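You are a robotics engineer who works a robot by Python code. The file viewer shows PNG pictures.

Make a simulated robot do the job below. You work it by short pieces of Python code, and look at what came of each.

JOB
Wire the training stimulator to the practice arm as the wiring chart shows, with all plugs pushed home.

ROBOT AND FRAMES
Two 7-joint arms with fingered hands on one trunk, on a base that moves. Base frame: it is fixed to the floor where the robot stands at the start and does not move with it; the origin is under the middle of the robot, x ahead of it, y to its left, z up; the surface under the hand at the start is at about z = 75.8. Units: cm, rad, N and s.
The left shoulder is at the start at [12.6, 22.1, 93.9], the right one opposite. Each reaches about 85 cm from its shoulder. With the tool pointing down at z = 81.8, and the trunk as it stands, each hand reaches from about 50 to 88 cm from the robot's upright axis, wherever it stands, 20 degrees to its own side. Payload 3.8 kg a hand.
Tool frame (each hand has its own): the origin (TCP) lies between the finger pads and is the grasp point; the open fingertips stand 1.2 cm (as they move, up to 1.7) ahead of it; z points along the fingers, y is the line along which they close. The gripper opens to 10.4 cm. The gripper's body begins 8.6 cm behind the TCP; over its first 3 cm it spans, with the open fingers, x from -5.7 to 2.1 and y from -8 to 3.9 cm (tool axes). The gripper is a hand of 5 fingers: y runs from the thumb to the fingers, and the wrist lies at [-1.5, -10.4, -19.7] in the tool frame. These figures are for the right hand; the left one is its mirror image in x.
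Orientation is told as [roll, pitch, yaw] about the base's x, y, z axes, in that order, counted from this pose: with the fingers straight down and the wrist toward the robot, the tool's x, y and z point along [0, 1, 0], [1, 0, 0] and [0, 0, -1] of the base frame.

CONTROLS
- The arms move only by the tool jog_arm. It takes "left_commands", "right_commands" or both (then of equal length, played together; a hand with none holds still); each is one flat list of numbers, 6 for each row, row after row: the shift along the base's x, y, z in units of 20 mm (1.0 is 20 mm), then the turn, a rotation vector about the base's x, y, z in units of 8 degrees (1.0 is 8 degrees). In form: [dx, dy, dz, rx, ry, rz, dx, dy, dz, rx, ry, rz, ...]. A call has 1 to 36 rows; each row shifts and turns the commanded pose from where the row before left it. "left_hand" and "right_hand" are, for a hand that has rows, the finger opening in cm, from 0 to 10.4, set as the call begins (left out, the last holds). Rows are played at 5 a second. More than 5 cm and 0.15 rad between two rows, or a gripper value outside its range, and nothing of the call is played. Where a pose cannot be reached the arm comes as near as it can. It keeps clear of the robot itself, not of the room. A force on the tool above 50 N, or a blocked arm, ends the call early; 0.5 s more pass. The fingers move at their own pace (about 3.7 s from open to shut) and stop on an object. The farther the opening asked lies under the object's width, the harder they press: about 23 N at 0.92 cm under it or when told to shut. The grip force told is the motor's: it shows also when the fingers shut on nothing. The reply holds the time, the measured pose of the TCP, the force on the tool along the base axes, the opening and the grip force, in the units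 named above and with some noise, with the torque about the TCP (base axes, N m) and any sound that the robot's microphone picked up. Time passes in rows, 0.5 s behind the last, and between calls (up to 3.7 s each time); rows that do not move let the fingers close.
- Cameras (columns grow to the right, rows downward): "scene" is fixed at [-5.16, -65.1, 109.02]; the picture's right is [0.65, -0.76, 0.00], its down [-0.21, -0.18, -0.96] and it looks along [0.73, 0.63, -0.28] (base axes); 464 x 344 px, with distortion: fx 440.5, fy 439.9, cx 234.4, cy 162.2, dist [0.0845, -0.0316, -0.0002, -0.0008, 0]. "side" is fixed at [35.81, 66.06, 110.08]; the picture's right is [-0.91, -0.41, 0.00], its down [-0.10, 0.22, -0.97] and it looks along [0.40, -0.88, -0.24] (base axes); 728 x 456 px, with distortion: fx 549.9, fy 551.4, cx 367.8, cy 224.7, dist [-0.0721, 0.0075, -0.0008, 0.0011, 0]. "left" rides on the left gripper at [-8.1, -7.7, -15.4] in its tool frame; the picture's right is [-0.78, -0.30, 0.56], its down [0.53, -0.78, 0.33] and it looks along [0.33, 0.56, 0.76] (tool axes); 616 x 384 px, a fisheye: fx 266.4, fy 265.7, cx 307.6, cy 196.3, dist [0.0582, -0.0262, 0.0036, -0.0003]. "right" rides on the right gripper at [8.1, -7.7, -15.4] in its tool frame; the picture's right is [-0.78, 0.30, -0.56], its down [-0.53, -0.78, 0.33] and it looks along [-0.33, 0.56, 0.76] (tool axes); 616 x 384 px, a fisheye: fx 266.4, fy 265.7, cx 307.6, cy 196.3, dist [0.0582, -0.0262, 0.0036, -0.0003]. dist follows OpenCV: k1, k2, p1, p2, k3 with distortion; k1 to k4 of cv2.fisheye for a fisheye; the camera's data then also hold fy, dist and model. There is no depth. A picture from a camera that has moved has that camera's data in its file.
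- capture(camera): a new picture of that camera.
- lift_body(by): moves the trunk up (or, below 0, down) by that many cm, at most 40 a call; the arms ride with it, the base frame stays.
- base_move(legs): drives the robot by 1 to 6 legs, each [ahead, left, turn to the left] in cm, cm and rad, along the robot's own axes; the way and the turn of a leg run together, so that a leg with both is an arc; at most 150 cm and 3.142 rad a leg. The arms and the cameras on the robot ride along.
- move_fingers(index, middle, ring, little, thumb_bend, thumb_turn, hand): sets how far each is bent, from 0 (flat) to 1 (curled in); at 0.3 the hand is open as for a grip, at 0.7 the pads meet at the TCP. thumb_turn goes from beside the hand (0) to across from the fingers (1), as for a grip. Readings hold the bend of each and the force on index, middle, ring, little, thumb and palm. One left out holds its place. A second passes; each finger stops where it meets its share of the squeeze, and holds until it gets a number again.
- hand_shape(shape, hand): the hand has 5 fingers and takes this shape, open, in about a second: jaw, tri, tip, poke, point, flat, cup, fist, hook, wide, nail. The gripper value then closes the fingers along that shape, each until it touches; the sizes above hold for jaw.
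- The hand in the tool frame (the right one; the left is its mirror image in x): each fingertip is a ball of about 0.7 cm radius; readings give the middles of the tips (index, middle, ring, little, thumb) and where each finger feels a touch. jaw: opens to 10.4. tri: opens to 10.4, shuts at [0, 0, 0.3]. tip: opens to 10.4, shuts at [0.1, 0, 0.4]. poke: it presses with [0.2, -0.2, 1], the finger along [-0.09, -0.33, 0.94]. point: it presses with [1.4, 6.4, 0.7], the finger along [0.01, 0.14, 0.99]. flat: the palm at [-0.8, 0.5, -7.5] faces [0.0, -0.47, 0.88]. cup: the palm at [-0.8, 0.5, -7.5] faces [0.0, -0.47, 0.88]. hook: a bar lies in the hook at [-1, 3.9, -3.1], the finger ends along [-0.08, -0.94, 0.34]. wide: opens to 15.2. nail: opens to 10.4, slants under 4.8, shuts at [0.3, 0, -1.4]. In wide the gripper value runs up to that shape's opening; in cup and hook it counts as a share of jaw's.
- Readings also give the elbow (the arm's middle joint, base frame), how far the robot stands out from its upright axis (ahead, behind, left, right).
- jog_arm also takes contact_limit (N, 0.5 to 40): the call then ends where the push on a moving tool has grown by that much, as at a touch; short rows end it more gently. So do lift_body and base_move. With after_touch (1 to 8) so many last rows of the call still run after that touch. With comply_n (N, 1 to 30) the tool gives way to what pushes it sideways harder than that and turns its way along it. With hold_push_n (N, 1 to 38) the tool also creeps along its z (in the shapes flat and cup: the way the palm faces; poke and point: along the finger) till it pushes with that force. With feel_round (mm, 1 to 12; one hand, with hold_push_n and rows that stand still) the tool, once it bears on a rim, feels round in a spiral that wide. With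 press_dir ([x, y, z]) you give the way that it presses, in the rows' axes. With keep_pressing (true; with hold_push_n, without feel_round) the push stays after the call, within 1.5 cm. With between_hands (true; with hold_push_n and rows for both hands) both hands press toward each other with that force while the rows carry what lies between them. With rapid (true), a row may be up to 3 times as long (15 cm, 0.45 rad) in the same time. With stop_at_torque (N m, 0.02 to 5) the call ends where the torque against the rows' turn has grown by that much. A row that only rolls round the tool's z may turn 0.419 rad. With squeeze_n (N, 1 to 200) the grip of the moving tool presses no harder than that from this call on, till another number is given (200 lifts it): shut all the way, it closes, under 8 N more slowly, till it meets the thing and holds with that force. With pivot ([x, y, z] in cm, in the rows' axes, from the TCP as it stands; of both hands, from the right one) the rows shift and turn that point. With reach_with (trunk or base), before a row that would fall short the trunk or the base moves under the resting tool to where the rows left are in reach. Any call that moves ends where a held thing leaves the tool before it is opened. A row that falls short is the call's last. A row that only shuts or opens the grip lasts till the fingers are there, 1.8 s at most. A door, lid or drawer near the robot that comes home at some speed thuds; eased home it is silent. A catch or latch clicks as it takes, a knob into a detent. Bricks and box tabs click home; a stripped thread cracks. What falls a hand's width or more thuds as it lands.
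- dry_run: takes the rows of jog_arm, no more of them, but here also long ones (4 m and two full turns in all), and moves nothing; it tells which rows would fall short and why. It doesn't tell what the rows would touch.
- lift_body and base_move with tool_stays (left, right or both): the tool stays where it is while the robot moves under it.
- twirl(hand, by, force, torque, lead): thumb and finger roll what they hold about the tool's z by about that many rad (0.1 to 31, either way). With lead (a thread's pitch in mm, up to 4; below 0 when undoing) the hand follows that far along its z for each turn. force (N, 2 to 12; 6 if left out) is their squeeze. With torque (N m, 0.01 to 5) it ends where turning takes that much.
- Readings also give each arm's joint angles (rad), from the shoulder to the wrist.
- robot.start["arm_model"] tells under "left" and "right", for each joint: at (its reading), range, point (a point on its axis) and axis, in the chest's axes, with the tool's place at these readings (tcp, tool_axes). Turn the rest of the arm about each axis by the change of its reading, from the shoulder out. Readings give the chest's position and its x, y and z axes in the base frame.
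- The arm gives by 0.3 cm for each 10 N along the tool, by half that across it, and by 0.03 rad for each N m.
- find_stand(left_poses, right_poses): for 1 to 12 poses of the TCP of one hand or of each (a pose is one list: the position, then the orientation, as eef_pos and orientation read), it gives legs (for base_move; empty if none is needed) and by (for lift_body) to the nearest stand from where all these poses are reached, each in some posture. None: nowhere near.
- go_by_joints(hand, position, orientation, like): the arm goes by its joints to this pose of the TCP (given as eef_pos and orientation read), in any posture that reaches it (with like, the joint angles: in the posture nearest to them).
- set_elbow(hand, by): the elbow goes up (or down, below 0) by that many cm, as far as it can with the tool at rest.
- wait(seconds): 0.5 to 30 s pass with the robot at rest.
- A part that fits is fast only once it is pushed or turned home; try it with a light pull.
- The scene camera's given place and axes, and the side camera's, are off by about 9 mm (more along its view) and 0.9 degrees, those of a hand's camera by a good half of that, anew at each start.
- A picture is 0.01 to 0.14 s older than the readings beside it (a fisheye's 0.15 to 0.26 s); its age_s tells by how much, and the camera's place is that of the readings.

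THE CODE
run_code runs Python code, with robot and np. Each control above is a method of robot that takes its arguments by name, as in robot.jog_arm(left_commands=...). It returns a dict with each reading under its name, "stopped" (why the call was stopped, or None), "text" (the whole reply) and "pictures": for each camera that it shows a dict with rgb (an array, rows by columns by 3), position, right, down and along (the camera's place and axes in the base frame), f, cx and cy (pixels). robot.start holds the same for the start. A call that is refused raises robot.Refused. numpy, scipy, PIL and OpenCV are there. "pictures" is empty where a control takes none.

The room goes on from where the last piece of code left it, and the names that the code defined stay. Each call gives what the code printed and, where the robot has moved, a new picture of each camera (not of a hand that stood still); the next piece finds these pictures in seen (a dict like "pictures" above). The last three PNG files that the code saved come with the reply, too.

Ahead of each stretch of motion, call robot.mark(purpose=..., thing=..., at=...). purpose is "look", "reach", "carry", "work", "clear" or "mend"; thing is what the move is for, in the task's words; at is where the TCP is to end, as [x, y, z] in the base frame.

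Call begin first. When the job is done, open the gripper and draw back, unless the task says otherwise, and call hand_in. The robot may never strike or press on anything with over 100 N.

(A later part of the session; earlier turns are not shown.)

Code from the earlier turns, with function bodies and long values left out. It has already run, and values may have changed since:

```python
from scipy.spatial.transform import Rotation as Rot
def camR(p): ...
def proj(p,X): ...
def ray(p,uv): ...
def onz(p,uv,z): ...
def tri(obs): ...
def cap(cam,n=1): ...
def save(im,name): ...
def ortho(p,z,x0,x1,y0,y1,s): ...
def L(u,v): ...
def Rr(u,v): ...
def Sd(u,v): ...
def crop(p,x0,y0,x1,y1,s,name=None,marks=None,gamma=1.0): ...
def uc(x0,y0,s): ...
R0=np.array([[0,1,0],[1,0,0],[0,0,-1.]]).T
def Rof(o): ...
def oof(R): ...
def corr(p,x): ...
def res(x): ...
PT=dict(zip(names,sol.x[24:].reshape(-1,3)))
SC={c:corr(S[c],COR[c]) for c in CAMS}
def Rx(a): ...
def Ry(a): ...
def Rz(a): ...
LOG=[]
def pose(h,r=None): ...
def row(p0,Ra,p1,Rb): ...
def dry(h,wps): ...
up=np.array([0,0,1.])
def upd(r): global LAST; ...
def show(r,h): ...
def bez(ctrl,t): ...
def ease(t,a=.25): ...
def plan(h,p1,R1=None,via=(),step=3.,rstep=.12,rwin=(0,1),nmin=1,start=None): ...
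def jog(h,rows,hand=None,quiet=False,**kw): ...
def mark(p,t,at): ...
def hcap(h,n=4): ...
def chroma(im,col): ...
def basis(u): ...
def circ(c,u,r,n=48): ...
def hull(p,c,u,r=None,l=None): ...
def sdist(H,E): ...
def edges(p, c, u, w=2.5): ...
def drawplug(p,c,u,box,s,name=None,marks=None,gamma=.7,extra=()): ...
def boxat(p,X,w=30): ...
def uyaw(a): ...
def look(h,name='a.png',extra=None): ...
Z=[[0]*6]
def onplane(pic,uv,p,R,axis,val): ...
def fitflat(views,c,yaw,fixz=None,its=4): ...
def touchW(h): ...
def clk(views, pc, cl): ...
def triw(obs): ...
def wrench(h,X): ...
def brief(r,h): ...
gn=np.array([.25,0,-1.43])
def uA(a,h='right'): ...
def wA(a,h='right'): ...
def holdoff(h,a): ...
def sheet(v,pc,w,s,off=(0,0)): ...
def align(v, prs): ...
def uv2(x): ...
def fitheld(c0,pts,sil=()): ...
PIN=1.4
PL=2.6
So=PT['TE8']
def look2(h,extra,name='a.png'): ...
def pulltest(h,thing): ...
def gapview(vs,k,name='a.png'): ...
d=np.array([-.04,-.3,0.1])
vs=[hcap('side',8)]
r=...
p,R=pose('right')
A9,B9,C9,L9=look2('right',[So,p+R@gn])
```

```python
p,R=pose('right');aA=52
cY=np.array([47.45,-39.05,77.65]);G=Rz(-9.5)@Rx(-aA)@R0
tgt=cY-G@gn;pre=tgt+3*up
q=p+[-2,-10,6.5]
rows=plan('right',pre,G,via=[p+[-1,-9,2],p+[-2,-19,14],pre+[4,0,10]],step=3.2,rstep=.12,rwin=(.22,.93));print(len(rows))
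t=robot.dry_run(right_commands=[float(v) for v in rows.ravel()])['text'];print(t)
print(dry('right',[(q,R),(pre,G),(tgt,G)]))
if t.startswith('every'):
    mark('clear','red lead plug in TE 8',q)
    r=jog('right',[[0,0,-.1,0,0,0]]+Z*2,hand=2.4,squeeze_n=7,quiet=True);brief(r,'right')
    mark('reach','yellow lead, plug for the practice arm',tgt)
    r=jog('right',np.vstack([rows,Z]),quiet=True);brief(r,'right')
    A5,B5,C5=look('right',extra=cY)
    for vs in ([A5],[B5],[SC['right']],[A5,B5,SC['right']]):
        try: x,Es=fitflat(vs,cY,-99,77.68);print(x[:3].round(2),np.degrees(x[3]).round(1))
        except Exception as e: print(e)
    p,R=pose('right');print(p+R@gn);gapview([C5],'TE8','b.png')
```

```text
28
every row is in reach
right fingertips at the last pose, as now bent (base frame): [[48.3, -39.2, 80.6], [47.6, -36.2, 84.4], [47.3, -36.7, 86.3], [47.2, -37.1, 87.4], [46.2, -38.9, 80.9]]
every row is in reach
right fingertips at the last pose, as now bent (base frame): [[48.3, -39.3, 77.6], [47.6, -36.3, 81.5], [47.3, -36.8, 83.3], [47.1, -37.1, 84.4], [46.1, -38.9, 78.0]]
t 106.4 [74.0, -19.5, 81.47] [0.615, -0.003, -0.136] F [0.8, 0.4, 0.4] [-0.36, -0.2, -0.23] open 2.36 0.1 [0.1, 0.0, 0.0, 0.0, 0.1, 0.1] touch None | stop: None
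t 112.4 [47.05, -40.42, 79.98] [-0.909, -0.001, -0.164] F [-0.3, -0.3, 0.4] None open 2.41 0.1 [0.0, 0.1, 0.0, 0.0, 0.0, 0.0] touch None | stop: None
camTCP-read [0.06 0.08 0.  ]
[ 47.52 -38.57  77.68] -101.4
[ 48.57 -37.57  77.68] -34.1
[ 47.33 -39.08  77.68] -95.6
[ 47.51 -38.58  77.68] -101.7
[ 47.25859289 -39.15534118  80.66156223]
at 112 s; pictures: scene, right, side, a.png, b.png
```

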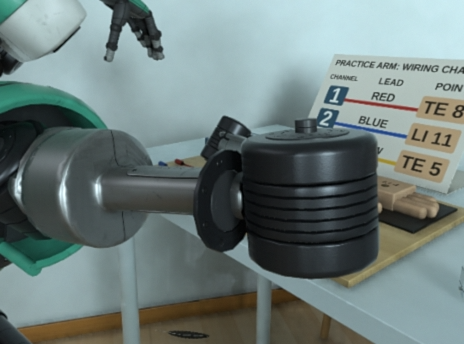

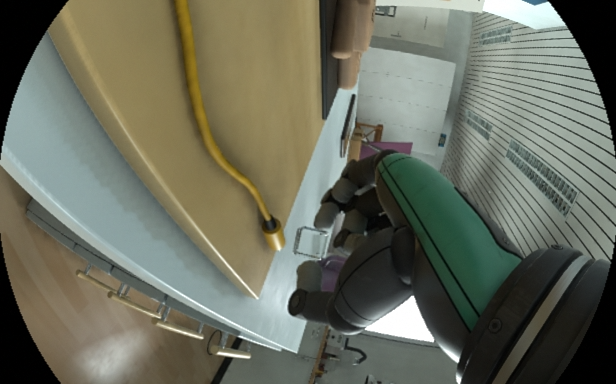

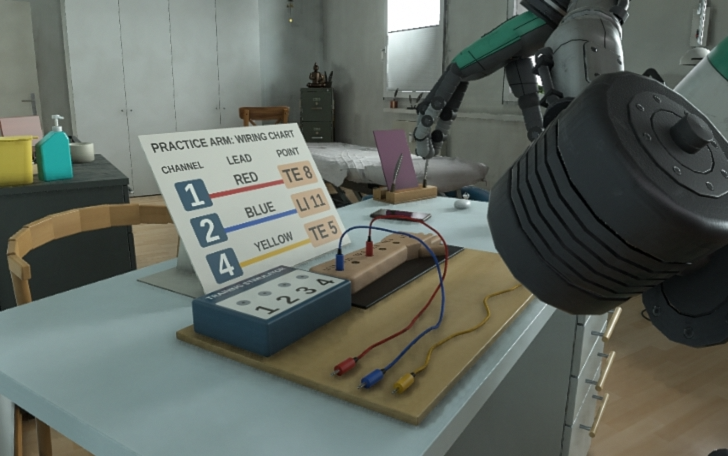

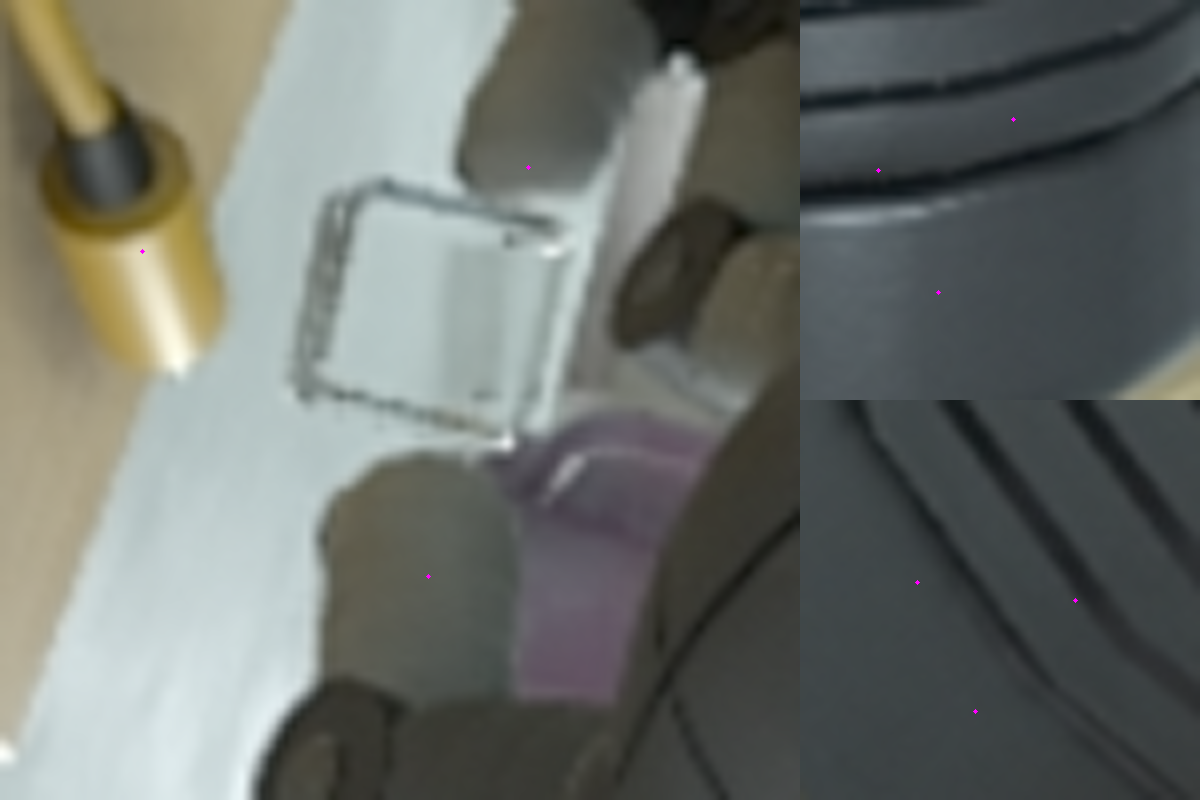

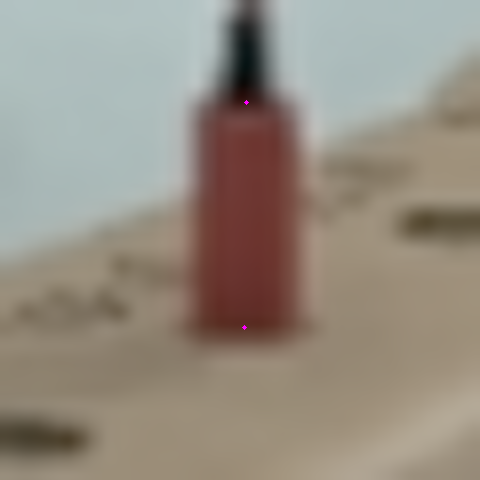

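```python
def gof(h): return gn*[1 if h=='right' else -1,1,1]
def pick(h,xy,a,Rg=None):
    p,R=pose(h);Rg=R if Rg is None else Rg
    r=jog(h,plan(h,np.r_[xy,78.0]-Rg@gof(h),Rg,step=.9),quiet=True);brief(r,h);touchW(h)
    r=jog(h,Z*4,hand=1.7,squeeze_n=7,hold_push_n=3.5,press_dir=[0,0,-1],quiet=True);brief(r,h);touchW(h)
    p,R=pose(h)
    if (p+R@gof(h))[2]>77.98: print('too high');return False
    r=jog(h,Z*3,hand=0,squeeze_n=7,hold_push_n=3,press_dir=[0,0,-1],quiet=True);brief(r,h);touchW(h)
    return r[h+'_opening']>.6
ut=uA(aA);ct=gn+.45*ut+.2*wA(aA);tipt=ct+ut*(PL/2+PIN)
I=Rz(-8)@Rx(90-aA)@R0;So=PT['TE5']
hov=So+[0,-.15,.9]-I@tipt
if pick('right',[47.48,-38.7],aA):
    mark('carry','yellow lead plug to point TE 5',hov-2.3*up)
    p,R=pose('right')
    r=jog('right',plan('right',p+3.5*up,step=1.0),quiet=True);brief(r,'right');off=holdoff('right',aA);print(off)
    if abs(off)<.3:
        p,R=pose('right')
        rows=plan('right',hov,I,via=[p+[2,0,8],hov+[0,-4,5]],step=2.4,rstep=.12,rwin=(0,.8));print(len(rows))
        r=jog('right',np.vstack([rows,Z]),quiet=True);brief(r,'right');touchW('right');print(holdoff('right',aA))
p,R=pose('right')
A8,B8,C8,L8=look2('right',[So,p+R@tipt,p+R@gn])
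```

```text
t 113.8 [47.43, -39.85, 77.35] [-0.909, -0.001, -0.164] F [0.2, 0.3, -0.2] None open 2.41 0.0 [0.1, 0.1, 0.0, 0.0, 0.0, 0.0] touch None | stop: None
tipsW [[49.48, -38.85, 77.97], [45.72, -38.24, 78.15]] touchW None
t 115.1 [47.32, -39.86, 77.11] [-0.909, -0.003, -0.164] F [0.0, -0.6, 4.4] [-0.56, -0.16, 1.11] open 1.65 0.0 [3.0, 0.1, 0.0, 0.0, 1.4, 0.0] touch [[0.75, 1.05, -0.72], None, None, None, [0.78, -1.1, -0.82]] | stop: None
tipsW [[48.99, -38.88, 77.77], [45.92, -38.26, 77.85]] touchW [[48.52, -39.02, 76.96], None, None, None, [46.42, -38.57, 77.0]]
t 116.8 [47.35, -39.83, 77.13] [-0.909, -0.003, -0.164] F [-0.3, -1.8, 5.6] [0.06, -0.12, 3.0] open 0.89 6.1 [7.1, 0.0, 0.0, 0.1, 3.3, 0.1] touch [[0.5, 0.5, -0.85], None, None, None, [0.23, -0.65, -1.35]] | stop: None
tipsW [[48.65, -38.74, 77.78], [46.29, -38.26, 77.93]] touchW [[48.0, -38.95, 77.26], None, None, None, [46.9, -38.53, 77.78]]
t 118.2 [47.37, -39.78, 80.52] [-0.906, -0.004, -0.163] F [-0.6, 1.1, 0.3] None open 0.81 3.4 [2.4, 0.0, 0.0, 0.0, 2.4, 0.0] touch [[0.56, 0.61, -1.26], None, None, None, [0.4, -0.66, -1.43]] | stop: None
0.23357369873222703
26
t 123.8 [73.34, -24.24, 83.78] [0.659, 0.002, -0.141] F [-0.3, 0.1, -0.7] None open 0.8 3.3 [2.3, 0.1, 0.1, 0.0, 2.2, 0.1] touch [[0.41, 0.5, -1.17], None, None, None, [0.44, -0.61, -1.32]] | stop: None
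tipsW [[74.33, -24.95, 85.03], [72.01, -24.86, 85.03]] touchW [[73.78, -24.7, 84.96], None, None, None, [72.67, -24.61, 85.09]]
0.251799254816423
at 124 s; pictures: scene, right, side, a.png, b.png
```

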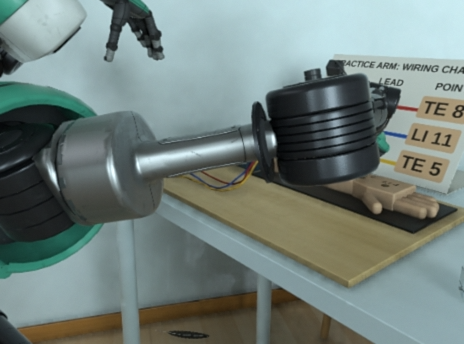

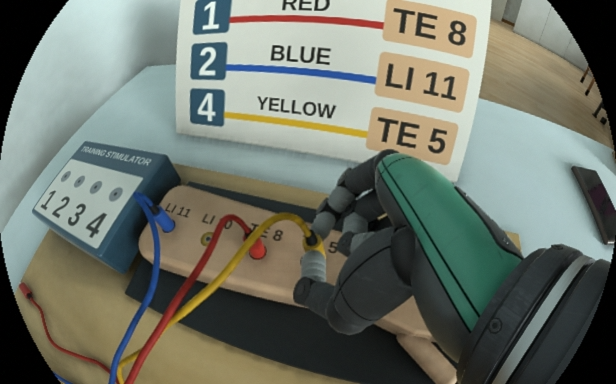

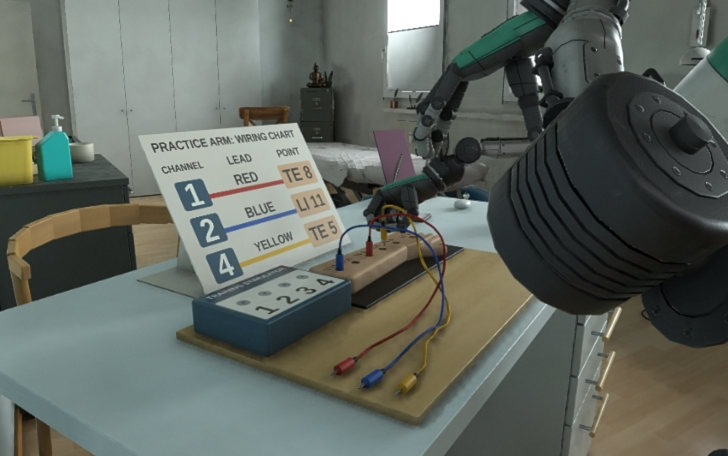

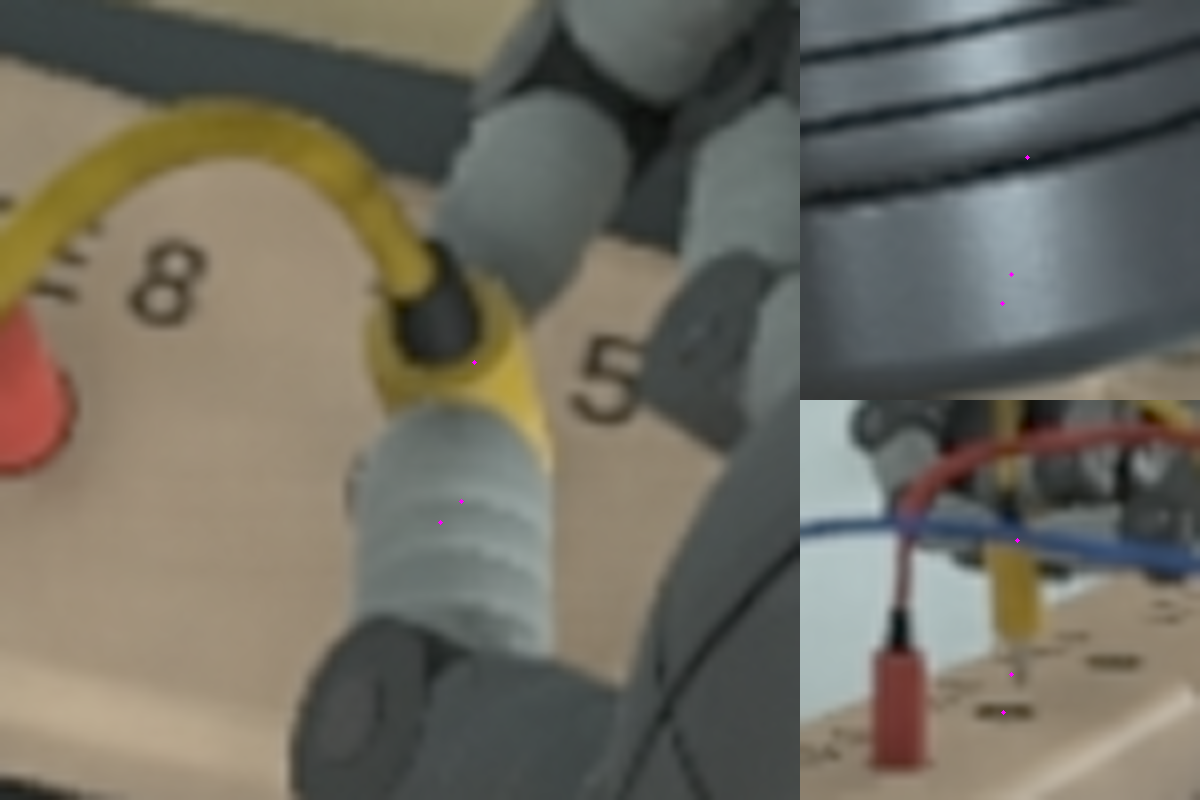

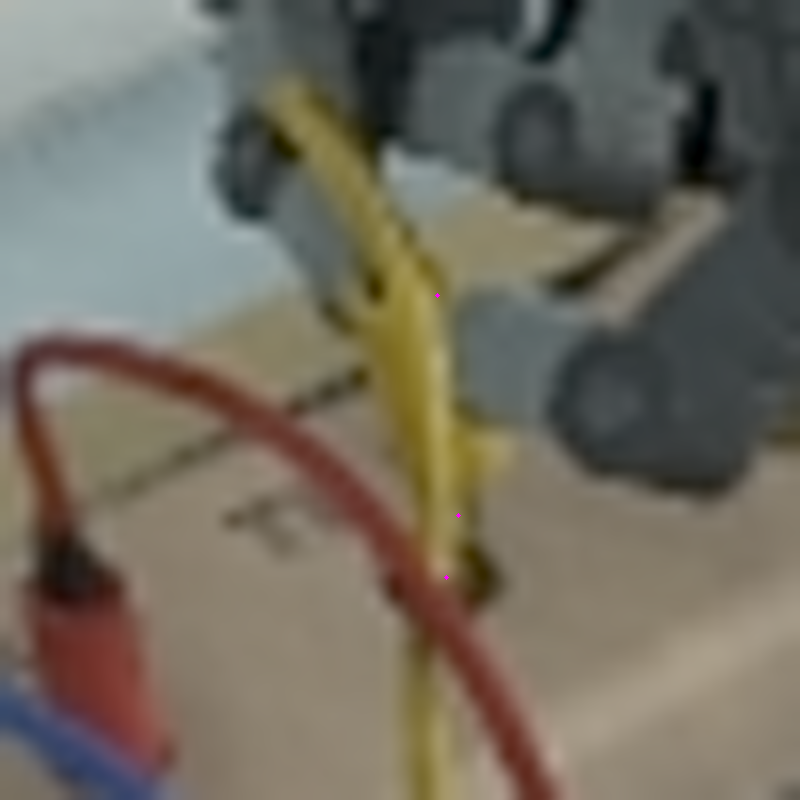

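```python
p,R=pose('right');fa=sheet(A8,p,50,8);fc=sheet(C8,p,25,8,(800,400));fl=sheet(L8,p,25,16)
A8b=dict(A8);A8b['position']=A8['position']+np.array([-.04,.12,-.15])
Aa=align(A8b,[(PT['TE8'],fa(8,410))]);Ca=align(C8,[(PT['TE5'],fc(1004,712)),(PT['TE4'],fc(1113,663))]);La=align(L8,[(PT['TE5'],fl(450,578))])
c,u=fitheld(p+R@ct,[(Aa,-PL/2,fa(440,335),.4),(Aa,-PL/2-.9,fa(418,275),1.),(Ca,PL/2,fc(1017,633),.3),(Ca,PL/2+PIN,fc(1021,689),.4),(Ca,-PL/2-.9,fc(1007,488),.6),(La,PL/2,fl(465,462),.7)],[(Aa,[fa(552,465),fa(528,340),fa(385,420)])])
save(np.hstack([drawplug(v,c,u,boxat(v,c,w),240//w,marks=proj(v,So)) for v,w in((Aa,30),(Ca,20),(La,15))]),'a.png');print(So,(c-p)@R,u@R)
```

```text
align [0.04 0.04 0.03]
align [0.   0.01 0.01]
align [0.03 0.03 0.01]
c [ 73.18 -24.64  84.19] u [-0.021 -0.109 -0.994] tip [ 73.12 -24.93  81.51] res [ 0.2 -0.6  0.8  0.3  0.4  0.1 -0.1  0.2  0.8  0.4 -0.2 -0.8 -0.2  0.6
 -0.1 -0.1 -0.7]
[ 73.36210799 -24.48616401  81.04057901] [-0.07799002 -0.10482602 -0.58278598] [-0.69613091 -0.0034715   0.71790648]
at 124 s; pictures: a.png
```

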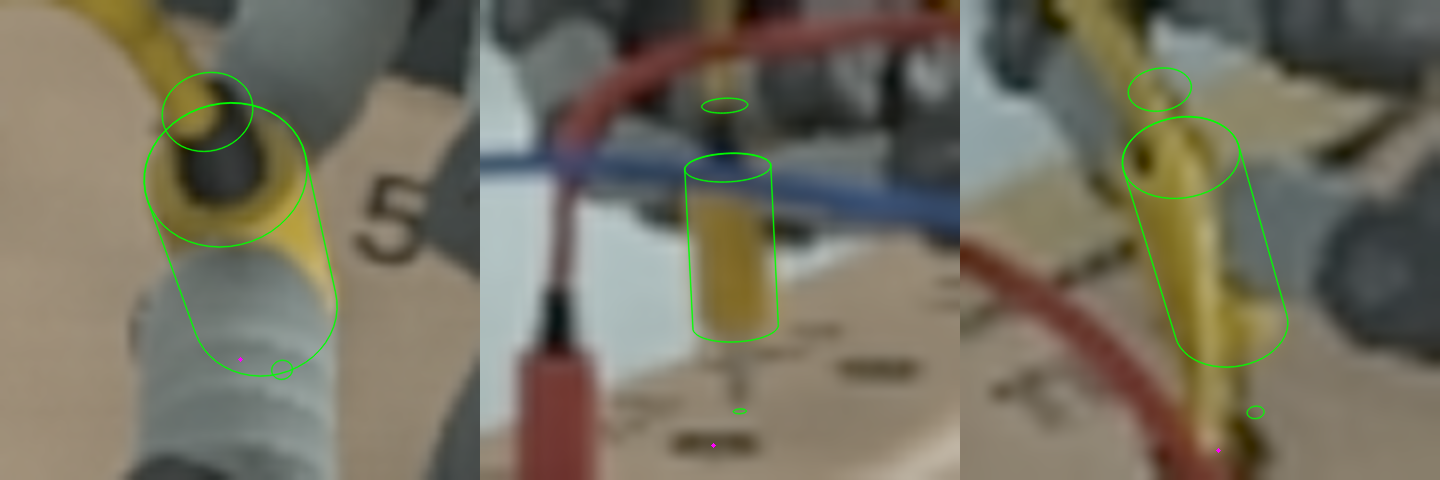

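```python
def enter(h,c,u,So,thing,frac=1.,depth=.8,dxy=(0,0)):
    p,R=pose(h);T=c+u*(PL/2+PIN);tt=(T-p)@R
    ax=np.cross(u,-up);Q=Rot.from_rotvec(ax*frac).as_matrix()@R
    q=So+np.r_[dxy,0]-Q@tt;print('pin meets face at TCP z',q[2].round(2))
    mark('work',thing,q-PIN*up)
    jog(h,plan(h,q+.3*up,Q,step=.4,rstep=.035),quiet=True)
    n=int(round((depth+.3)/.13))
    r=jog(h,[[0,0,-(depth+.3)/n/2,0,0,0]]*n+Z*2,contact_limit=3,quiet=True);brief(r,h);touchW(h)
enter('right',c,u,So,'yellow lead plug into point TE 5',frac=.6)
p,R=pose('right')
A9,B9,C9,L9=look2('right',[So,p+R@gn])
```

```text
pin meets face at TCP z 83.35
t 127.0 [73.58, -24.0, 82.64] [0.724, 0.003, -0.142] F [-0.5, 1.6, 1.3] [-0.18, -0.33, 1.99] open 0.85 3.0 [2.6, 0.0, 0.1, 0.0, 2.9, 0.0] touch [[0.34, 0.48, -1.2], None, None, None, [0.19, -0.74, -1.18]] | stop: None
tipsW [[74.59, -24.87, 83.89], [72.15, -24.69, 84.08]] touchW [[73.98, -24.6, 83.76], None, None, None, [72.76, -24.53, 83.65]]
at 127 s; pictures: scene, right, side, a.png, b.png
```

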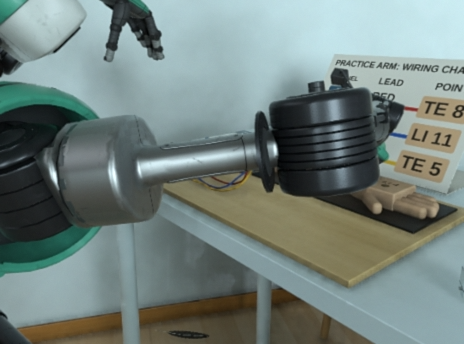

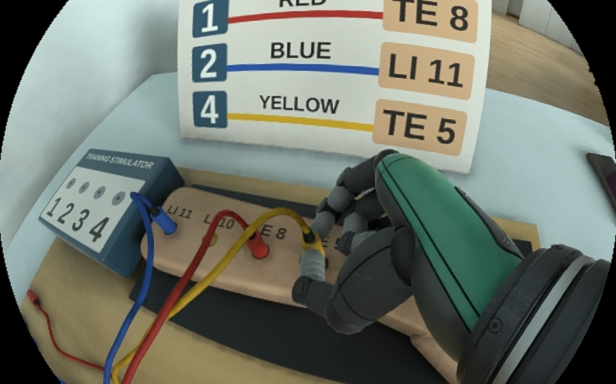

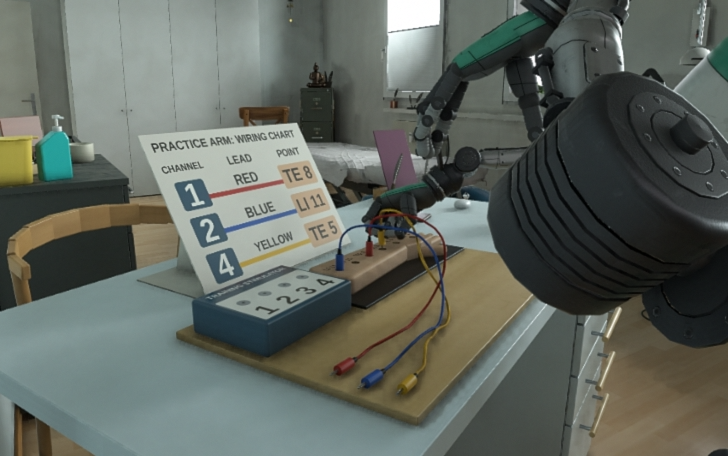

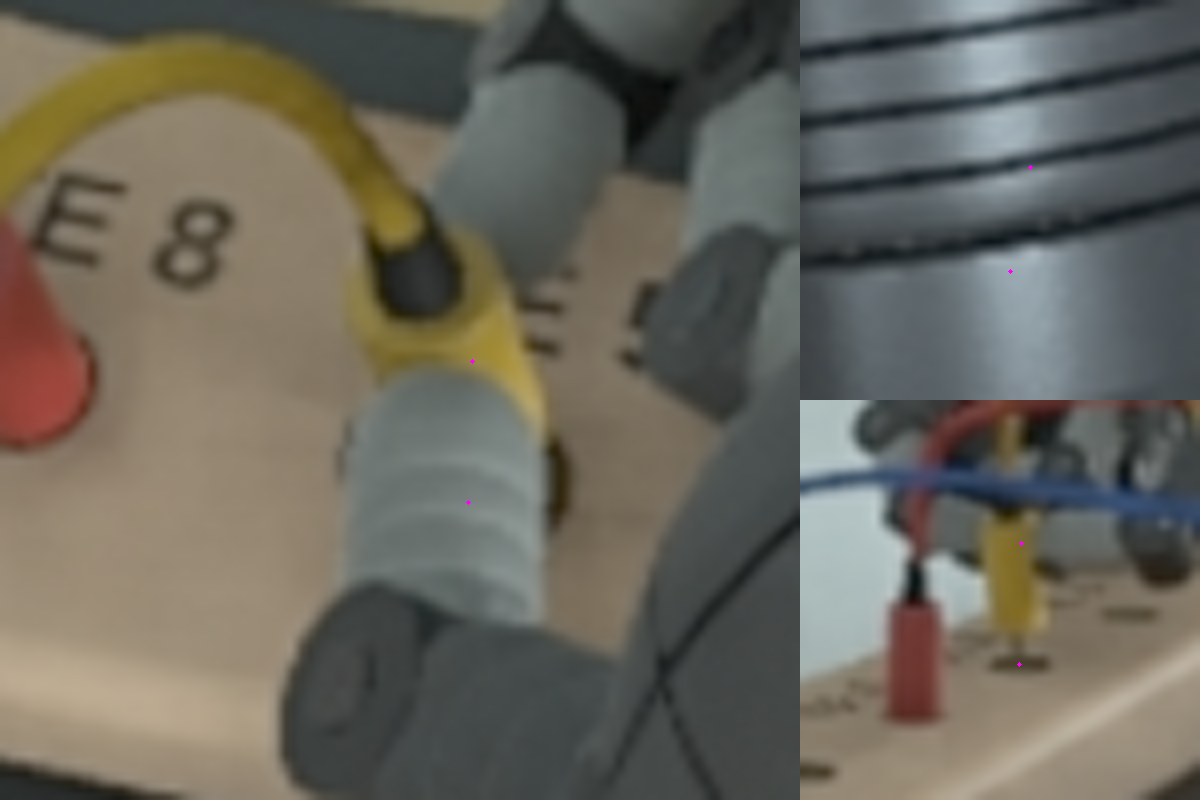

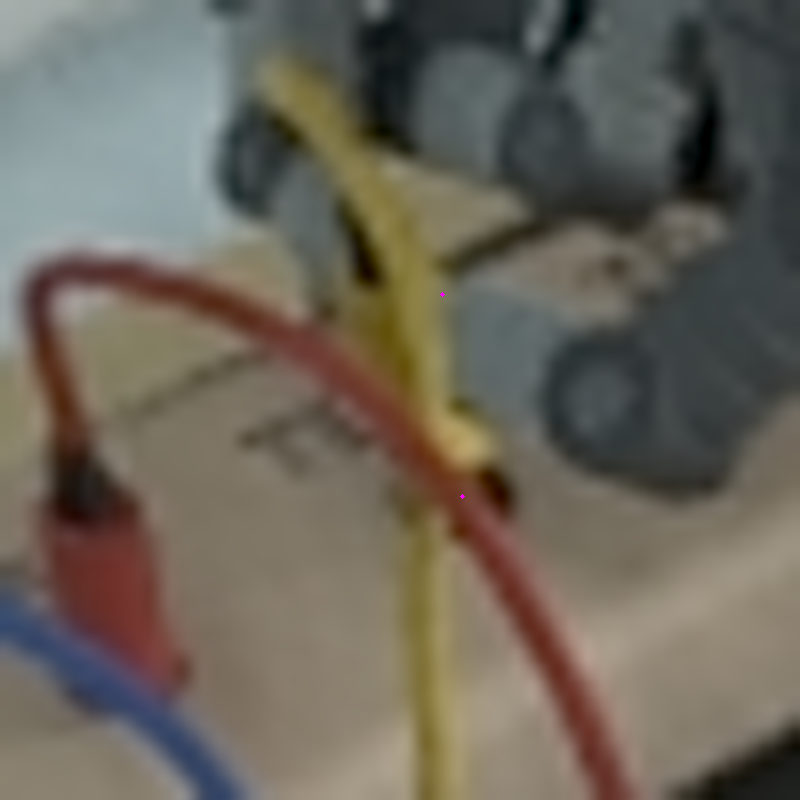

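```python
p,R=pose('right')
d0=np.array([-.04,-.12,-.15]);n=5;d=np.array([0.03,0,-2.0])
r=jog('right',[list(d0/4)+[0,0,0]]*2+[list(d/n/2)+[0,0,0]]*n+Z*2,hand=0,squeeze_n=23,quiet=True);brief(r,'right');touchW('right');wrench('right',So)
p,R=pose('right')
A9,B9,C9,L9=look2('right',[So,p+R@gn]);gapview([C9],'TE5','b.png')
```

```text
t 129.3 [73.62, -24.22, 81.34] [0.73, -0.007, -0.146] F [-2.0, -2.2, 15.1] [-2.23, -2.84, 14.95] open 0.84 23.7 [21.7, 0.1, 0.0, 0.0, 24.2, 0.1] touch [[0.18, 0.48, -0.93], None, None, None, [0.16, -0.68, -0.93]] | stop: None
  >> heard: snap
tipsW [[74.5, -25.08, 82.56], [72.21, -24.8, 82.73]] touchW [[74.02, -24.77, 82.16], None, None, None, [72.87, -24.62, 82.13]]
F [-2.23 -2.84 14.95] M at socket [ 0.008 -0.045 -0.001]
at 129 s; pictures: scene, right, side, a.png, b.png
```

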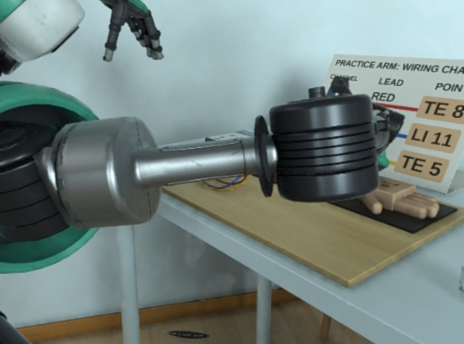

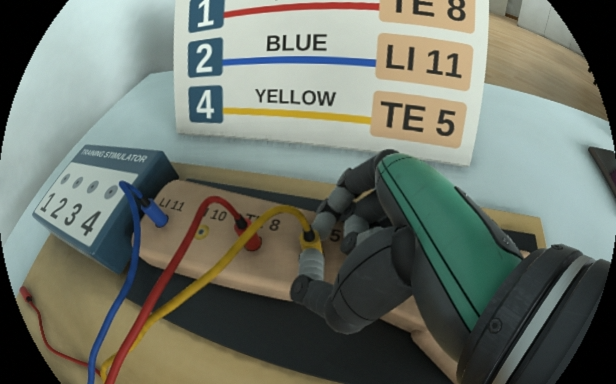

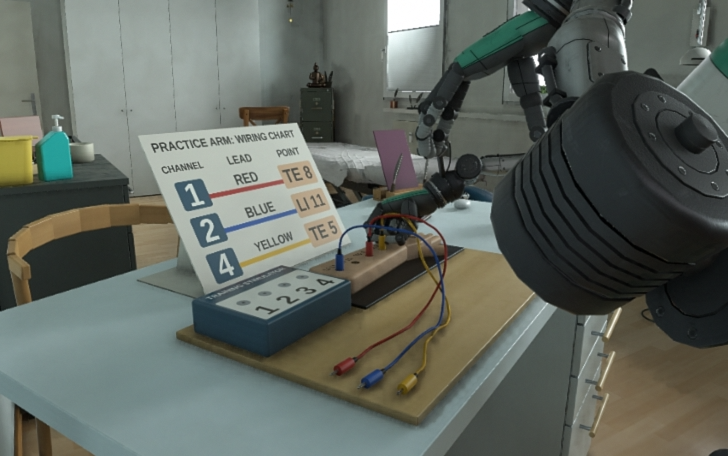

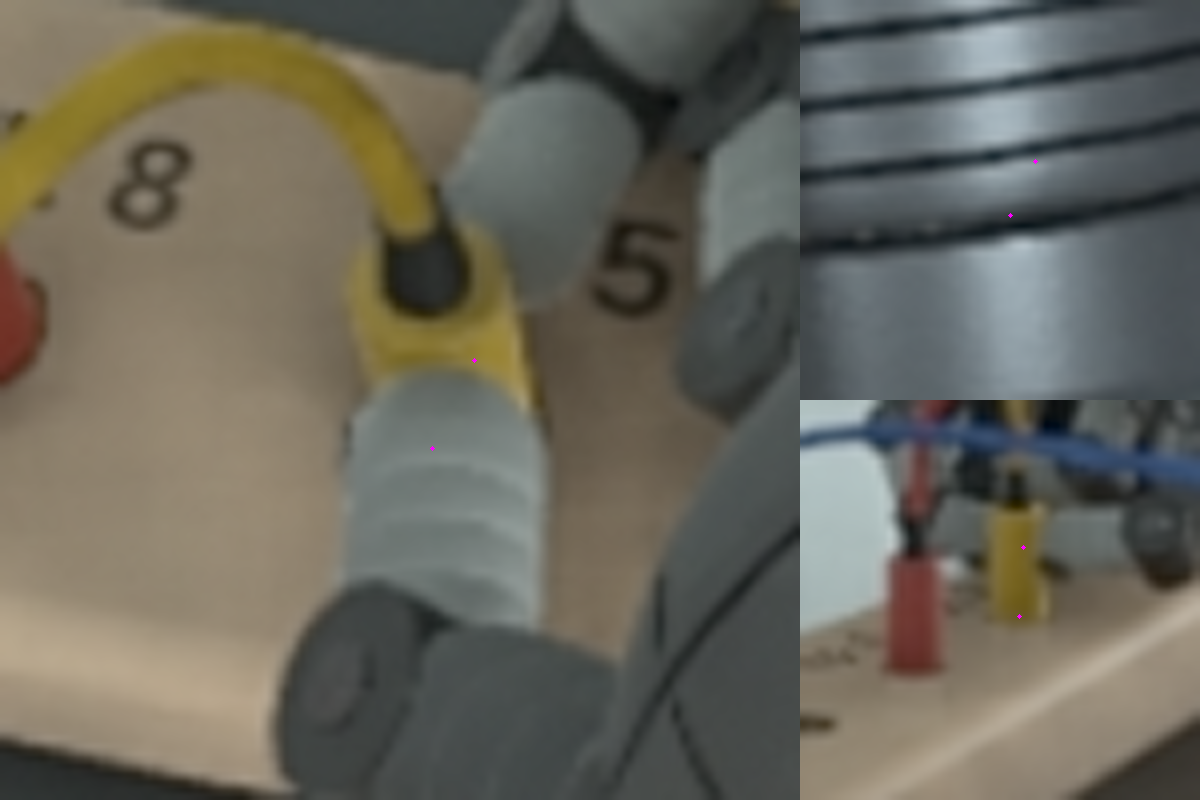

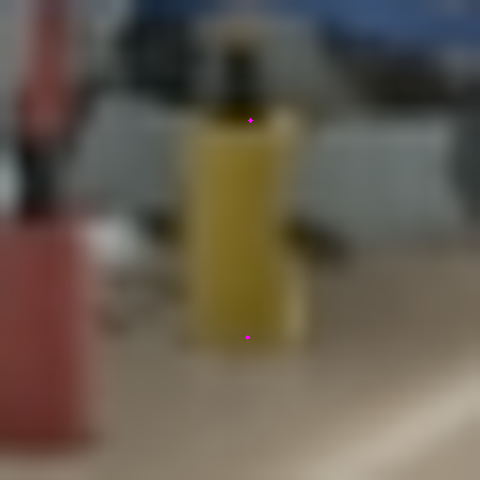

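```python
def pulltest(h,thing):
    mark('work','light pull on '+thing,pose(h)[0]+.2*up)
    F=np.array(LOG[-1][h+'_mean force']);d=np.array([.035*F[0],.035*F[1],(F[2]+2.3)*.076])
    r=jog(h,[list(d*f/2)+[0,0,0] for f in(.32,.28,.2,.12,.08)]+Z*2,hand=0,squeeze_n=12,quiet=True);brief(r,h)
    if r[h+'_mean force'][2]>-1.0:
        dz=min((r[h+'_mean force'][2]+2.3)*.07,.35)
        r=jog(h,[[0,0,dz/4,0,0,0]]*2+Z*2,quiet=True);brief(r,h)
    return r[h+'_mean force'][2]<-1.0
ok=pulltest('right','the yellow plug in TE 5')
Cc=hcap('side',8);gapview([C9,Cc],'TE5','a.png')
Lc=hcap('left');crop(Lc,300,0,616,290,4,'b.png',gamma=.7);save(ortho(Lc,77.65,49,69,0,22,45),'c.png')
```

```text
t 130.8 [73.64, -24.32, 81.72] [0.725, 0.005, -0.142] F [-1.2, -2.0, -3.9] [-0.44, -0.95, -3.13] open 0.7 11.6 [9.0, 0.0, 0.1, 0.0, 8.8, 0.2] touch [[0.23, 0.49, -0.94], None, None, None, [0.08, -0.67, -0.83]] | stop: None
at 131 s; pictures: scene, side, a.png, b.png, c.png
```

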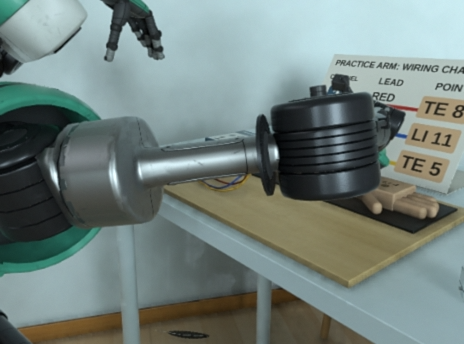

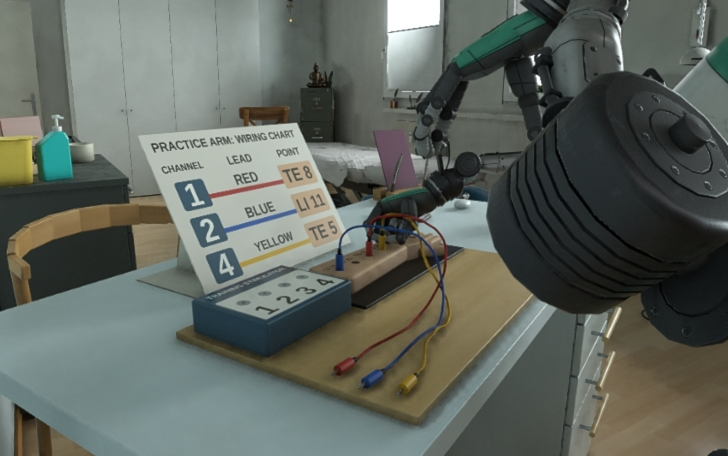

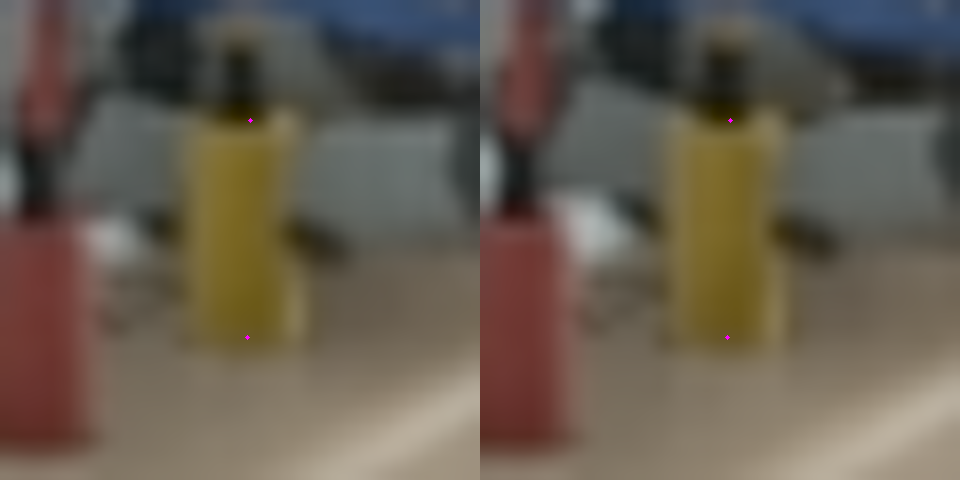

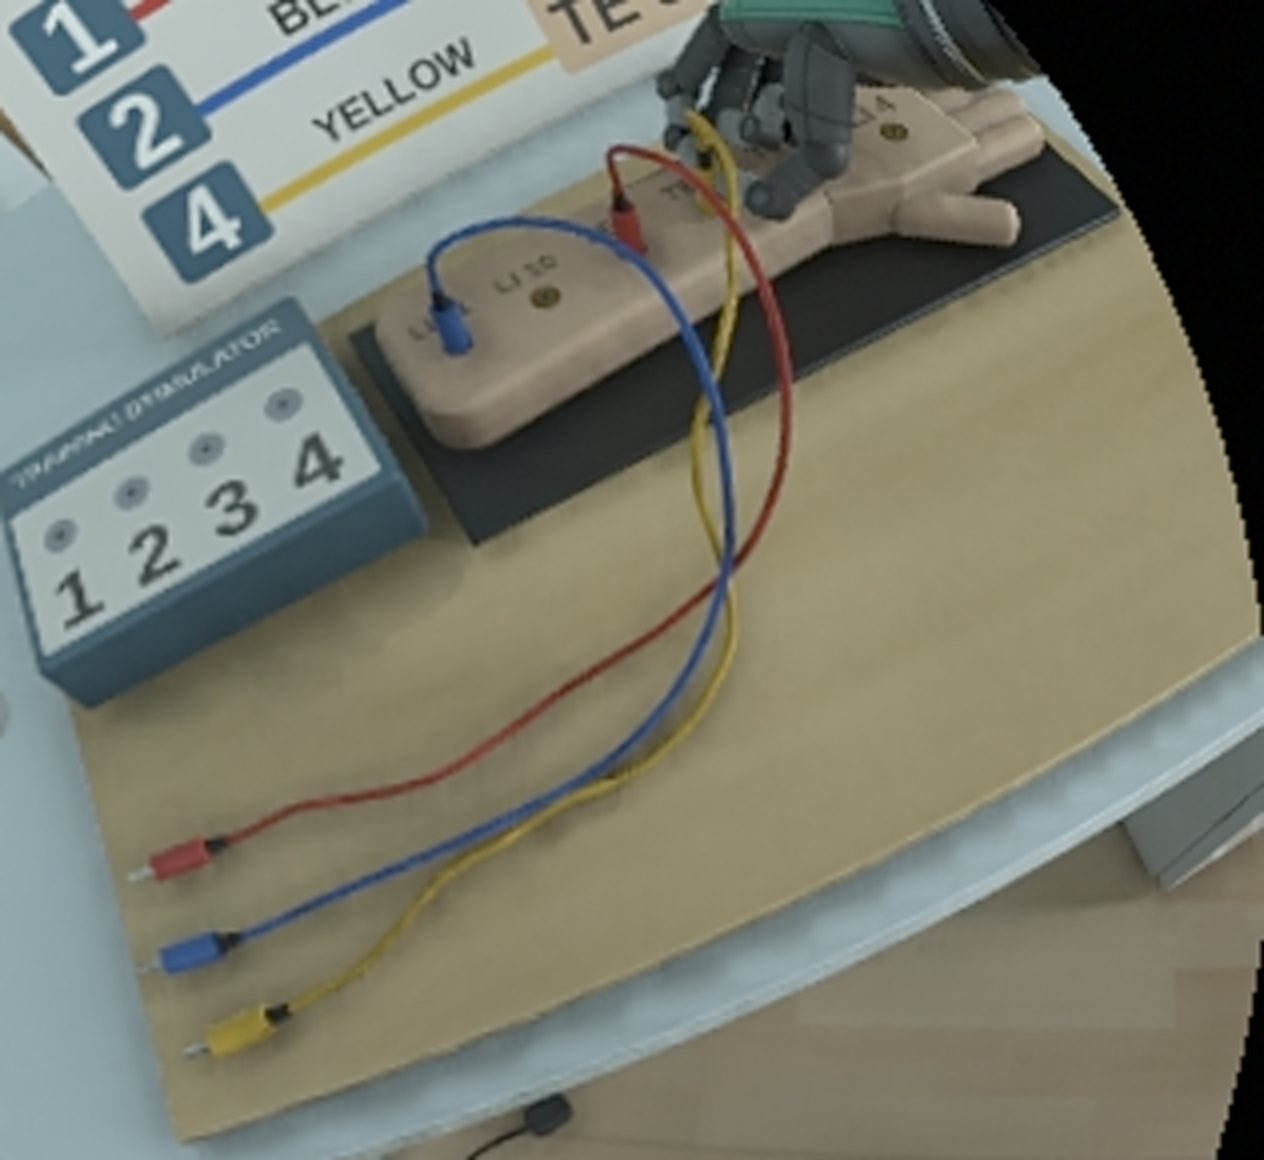

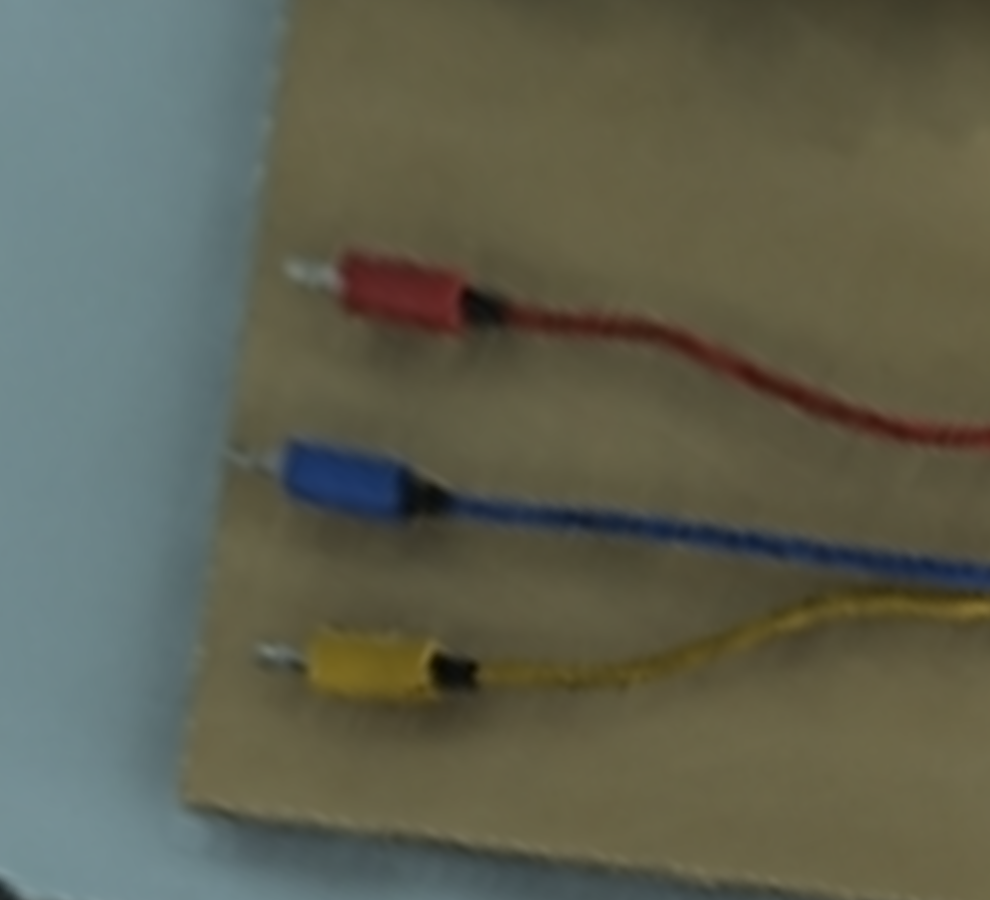

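```python
for vs in ([Lc],[Cc],[Lc,Cc]):
    x,Es=fitflat(vs,[54.2,13.75,77.68],86,77.68);print(x[:3].round(2),np.degrees(x[3]).round(1))
cL=np.r_[x[:2],77.65];yawL=np.degrees(x[3])
G=Rz(yawL-90)@Rx(aA)@R0;tgt=cL-G@gof('left');pre=tgt+3*up
I=Rz(-8)@Rx(aA-90)@R0
print(dry('left',[(pre,G),(tgt,G),(tgt+6*up,G),(PT['c4']+6*up,I),(PT['c4'],I)]))
p,R=pose('right');q=np.array([62,-32,96.]);Q=R0
rowsL=plan('left',pre,G,via=[pre+9*up],step=2.4,rwin=(0,.9),nmin=16)
rowsR=plan('right',q,Q,via=[p+[-1,-9,1.5],q+[5,-4,-2]],step=2.6,rwin=(.25,1),nmin=len(rowsL));print(len(rowsL),len(rowsR))
t=robot.dry_run(right_commands=[float(v) for v in rowsR.ravel()],left_commands=[float(v) for v in rowsL.ravel()])['text'];print(t)
if t.startswith('every'):
    mark('clear','yellow lead plug in TE 5',q)
    r=jog('right',[[0,0,-.1,0,0,0]]+Z*2,hand=2.6,squeeze_n=7,quiet=True);brief(r,'right')
    mark('reach','yellow lead, plug for the stimulator',tgt)
    upd(robot.hand_shape(shape='nail',hand='left'))
    r=upd(robot.jog_arm(right_commands=[float(v) for v in np.vstack([rowsR,Z]).ravel()],left_commands=[float(v) for v in np.vstack([rowsL,Z]).ravel()],left_hand=2.1));print(r['text'])
    A5,B5,C5=look('left',extra=cL)
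    x,Es=fitflat([A5],cL,yawL,77.68);print(x[:3].round(2),np.degrees(x[3]).round(1))
    p,R=pose('left');print(p+R@gof('left'))
    drawplug(A5,x[:3],uyaw(x[3]),boxat(A5,x[:3],30),8,'b.png',marks=Es[0])
```

```text
[54.23 13.68 77.68] 84.3
[54.28 13.64 77.68] 85.9
[54.27 13.6  77.68] 85.7
every row is in reach
left fingertips at the last pose, as now bent (base frame): [[82.8, -3.6, 82.2], [83.0, -2.4, 81.1], [83.4, -0.8, 80.3], [83.4, 1.5, 80.9], [71.3, -1.5, 81.9]]
16 16
every row is in reach
left fingertips at the last pose, as now bent (base frame): [[60.0, 14.2, 79.3], [60.2, 15.3, 80.6], [60.4, 16.1, 82.2], [60.0, 15.5, 84.5], [48.4, 15.4, 79.8]]
right fingertips at the last pose, as now bent (base frame): [[62.9, -31.5, 97.3], [61.7, -32.7, 101.8], [61.5, -34.4, 102.5], [61.4, -35.6, 103.0], [60.7, -31.7, 97.5]]
t 131.9 [73.69, -24.3, 81.72] [0.728, 0.001, -0.139] F [-0.3, 0.9, -0.1] [-0.66, -0.54, -0.34] open 2.53 0.0 [0.0, 0.0, 0.0, 0.0, 0.1, 0.1] touch None | stop: None
time: 136.7
left_eef_pos: [54.29, 14.82, 79.95]
left_orientation: [0.905, 0.001, -0.077]
left_contact_force: [-0.2, 0.0, -0.6]
left_wrist_torque: [0.01, -0.01, -0.03]
left_opening: 2.15
left_finger_force: 0.0
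left_shape: nail
left_bend: [0.72, 0.93, 0.95, 0.96, 0.5, 1.0]
left_finger forces: [0.0, 0.0, 0.1, 0.1, 0.0, 0.0]
left_fingertips: [[-0.34, 1.79, -1.42], [0.85, -0.35, -4.7], [2.55, -0.72, -5.53], [3.61, -0.73, -6.09], [-0.17, -1.96, -1.54]]
left_joint angles: [2.525, 0.386, -2.065, 2.075, 1.103, -1.829, 1.178]
left_elbow: [37.59, 30.57, 106.68]
right_eef_pos: [61.87, -31.88, 95.84]
right_orientation: [0.007, -0.001, 0.008]
right_contact_force: [-0.6, 0.9, -0.4]
right_wrist_torque: [-0.01, 0.03, -0.01]
right_opening: 2.54
right_finger_force: 0.1
right_shape: nail
right_bend: [0.71, 0.93, 0.95, 0.96, 0.5, 1.0]
right_finger forces: [0.0, 0.0, 0.0, 0.1, 0.0, 0.0]
right_fingertips: [[0.2, 1.99, -1.44], [-0.82, -0.42, -4.66], [-2.54, -0.79, -5.47], [-3.53, -0.85, -6.21], [0.17, -2.17, -1.55]]
right_joint angles: [-0.302, 2.025, 1.154, 1.677, 1.641, -1.318, 0.531]
right_elbow: [23.36, -47.24, 104.52]
left joints allow a turn about the tool's z of: [2.793, -1.396]
right joints allow a turn about the tool's z of: [1.571, -1.745]
trunk travel left (down, up): [-5.2, 40.5]
robot x, y, heading: [0.24, 0.22, 0.002]
stands out: [68.1, 31.6, 37.2, 54.3]
chest position: [8.96, -0.08, 95.5]
chest axes: [[0.9108, 0.0, -0.4128], [0.0, 1.0, 0.0001], [0.4128, -0.0001, 0.9108]]
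camTCP-read [-0.05  0.    0.04]
[54.52 13.77 77.68] 85.2
[54.19229822 13.54472756 80.63668375]
at 137 s; pictures: scene, right, left, side, a.png, b.png
```

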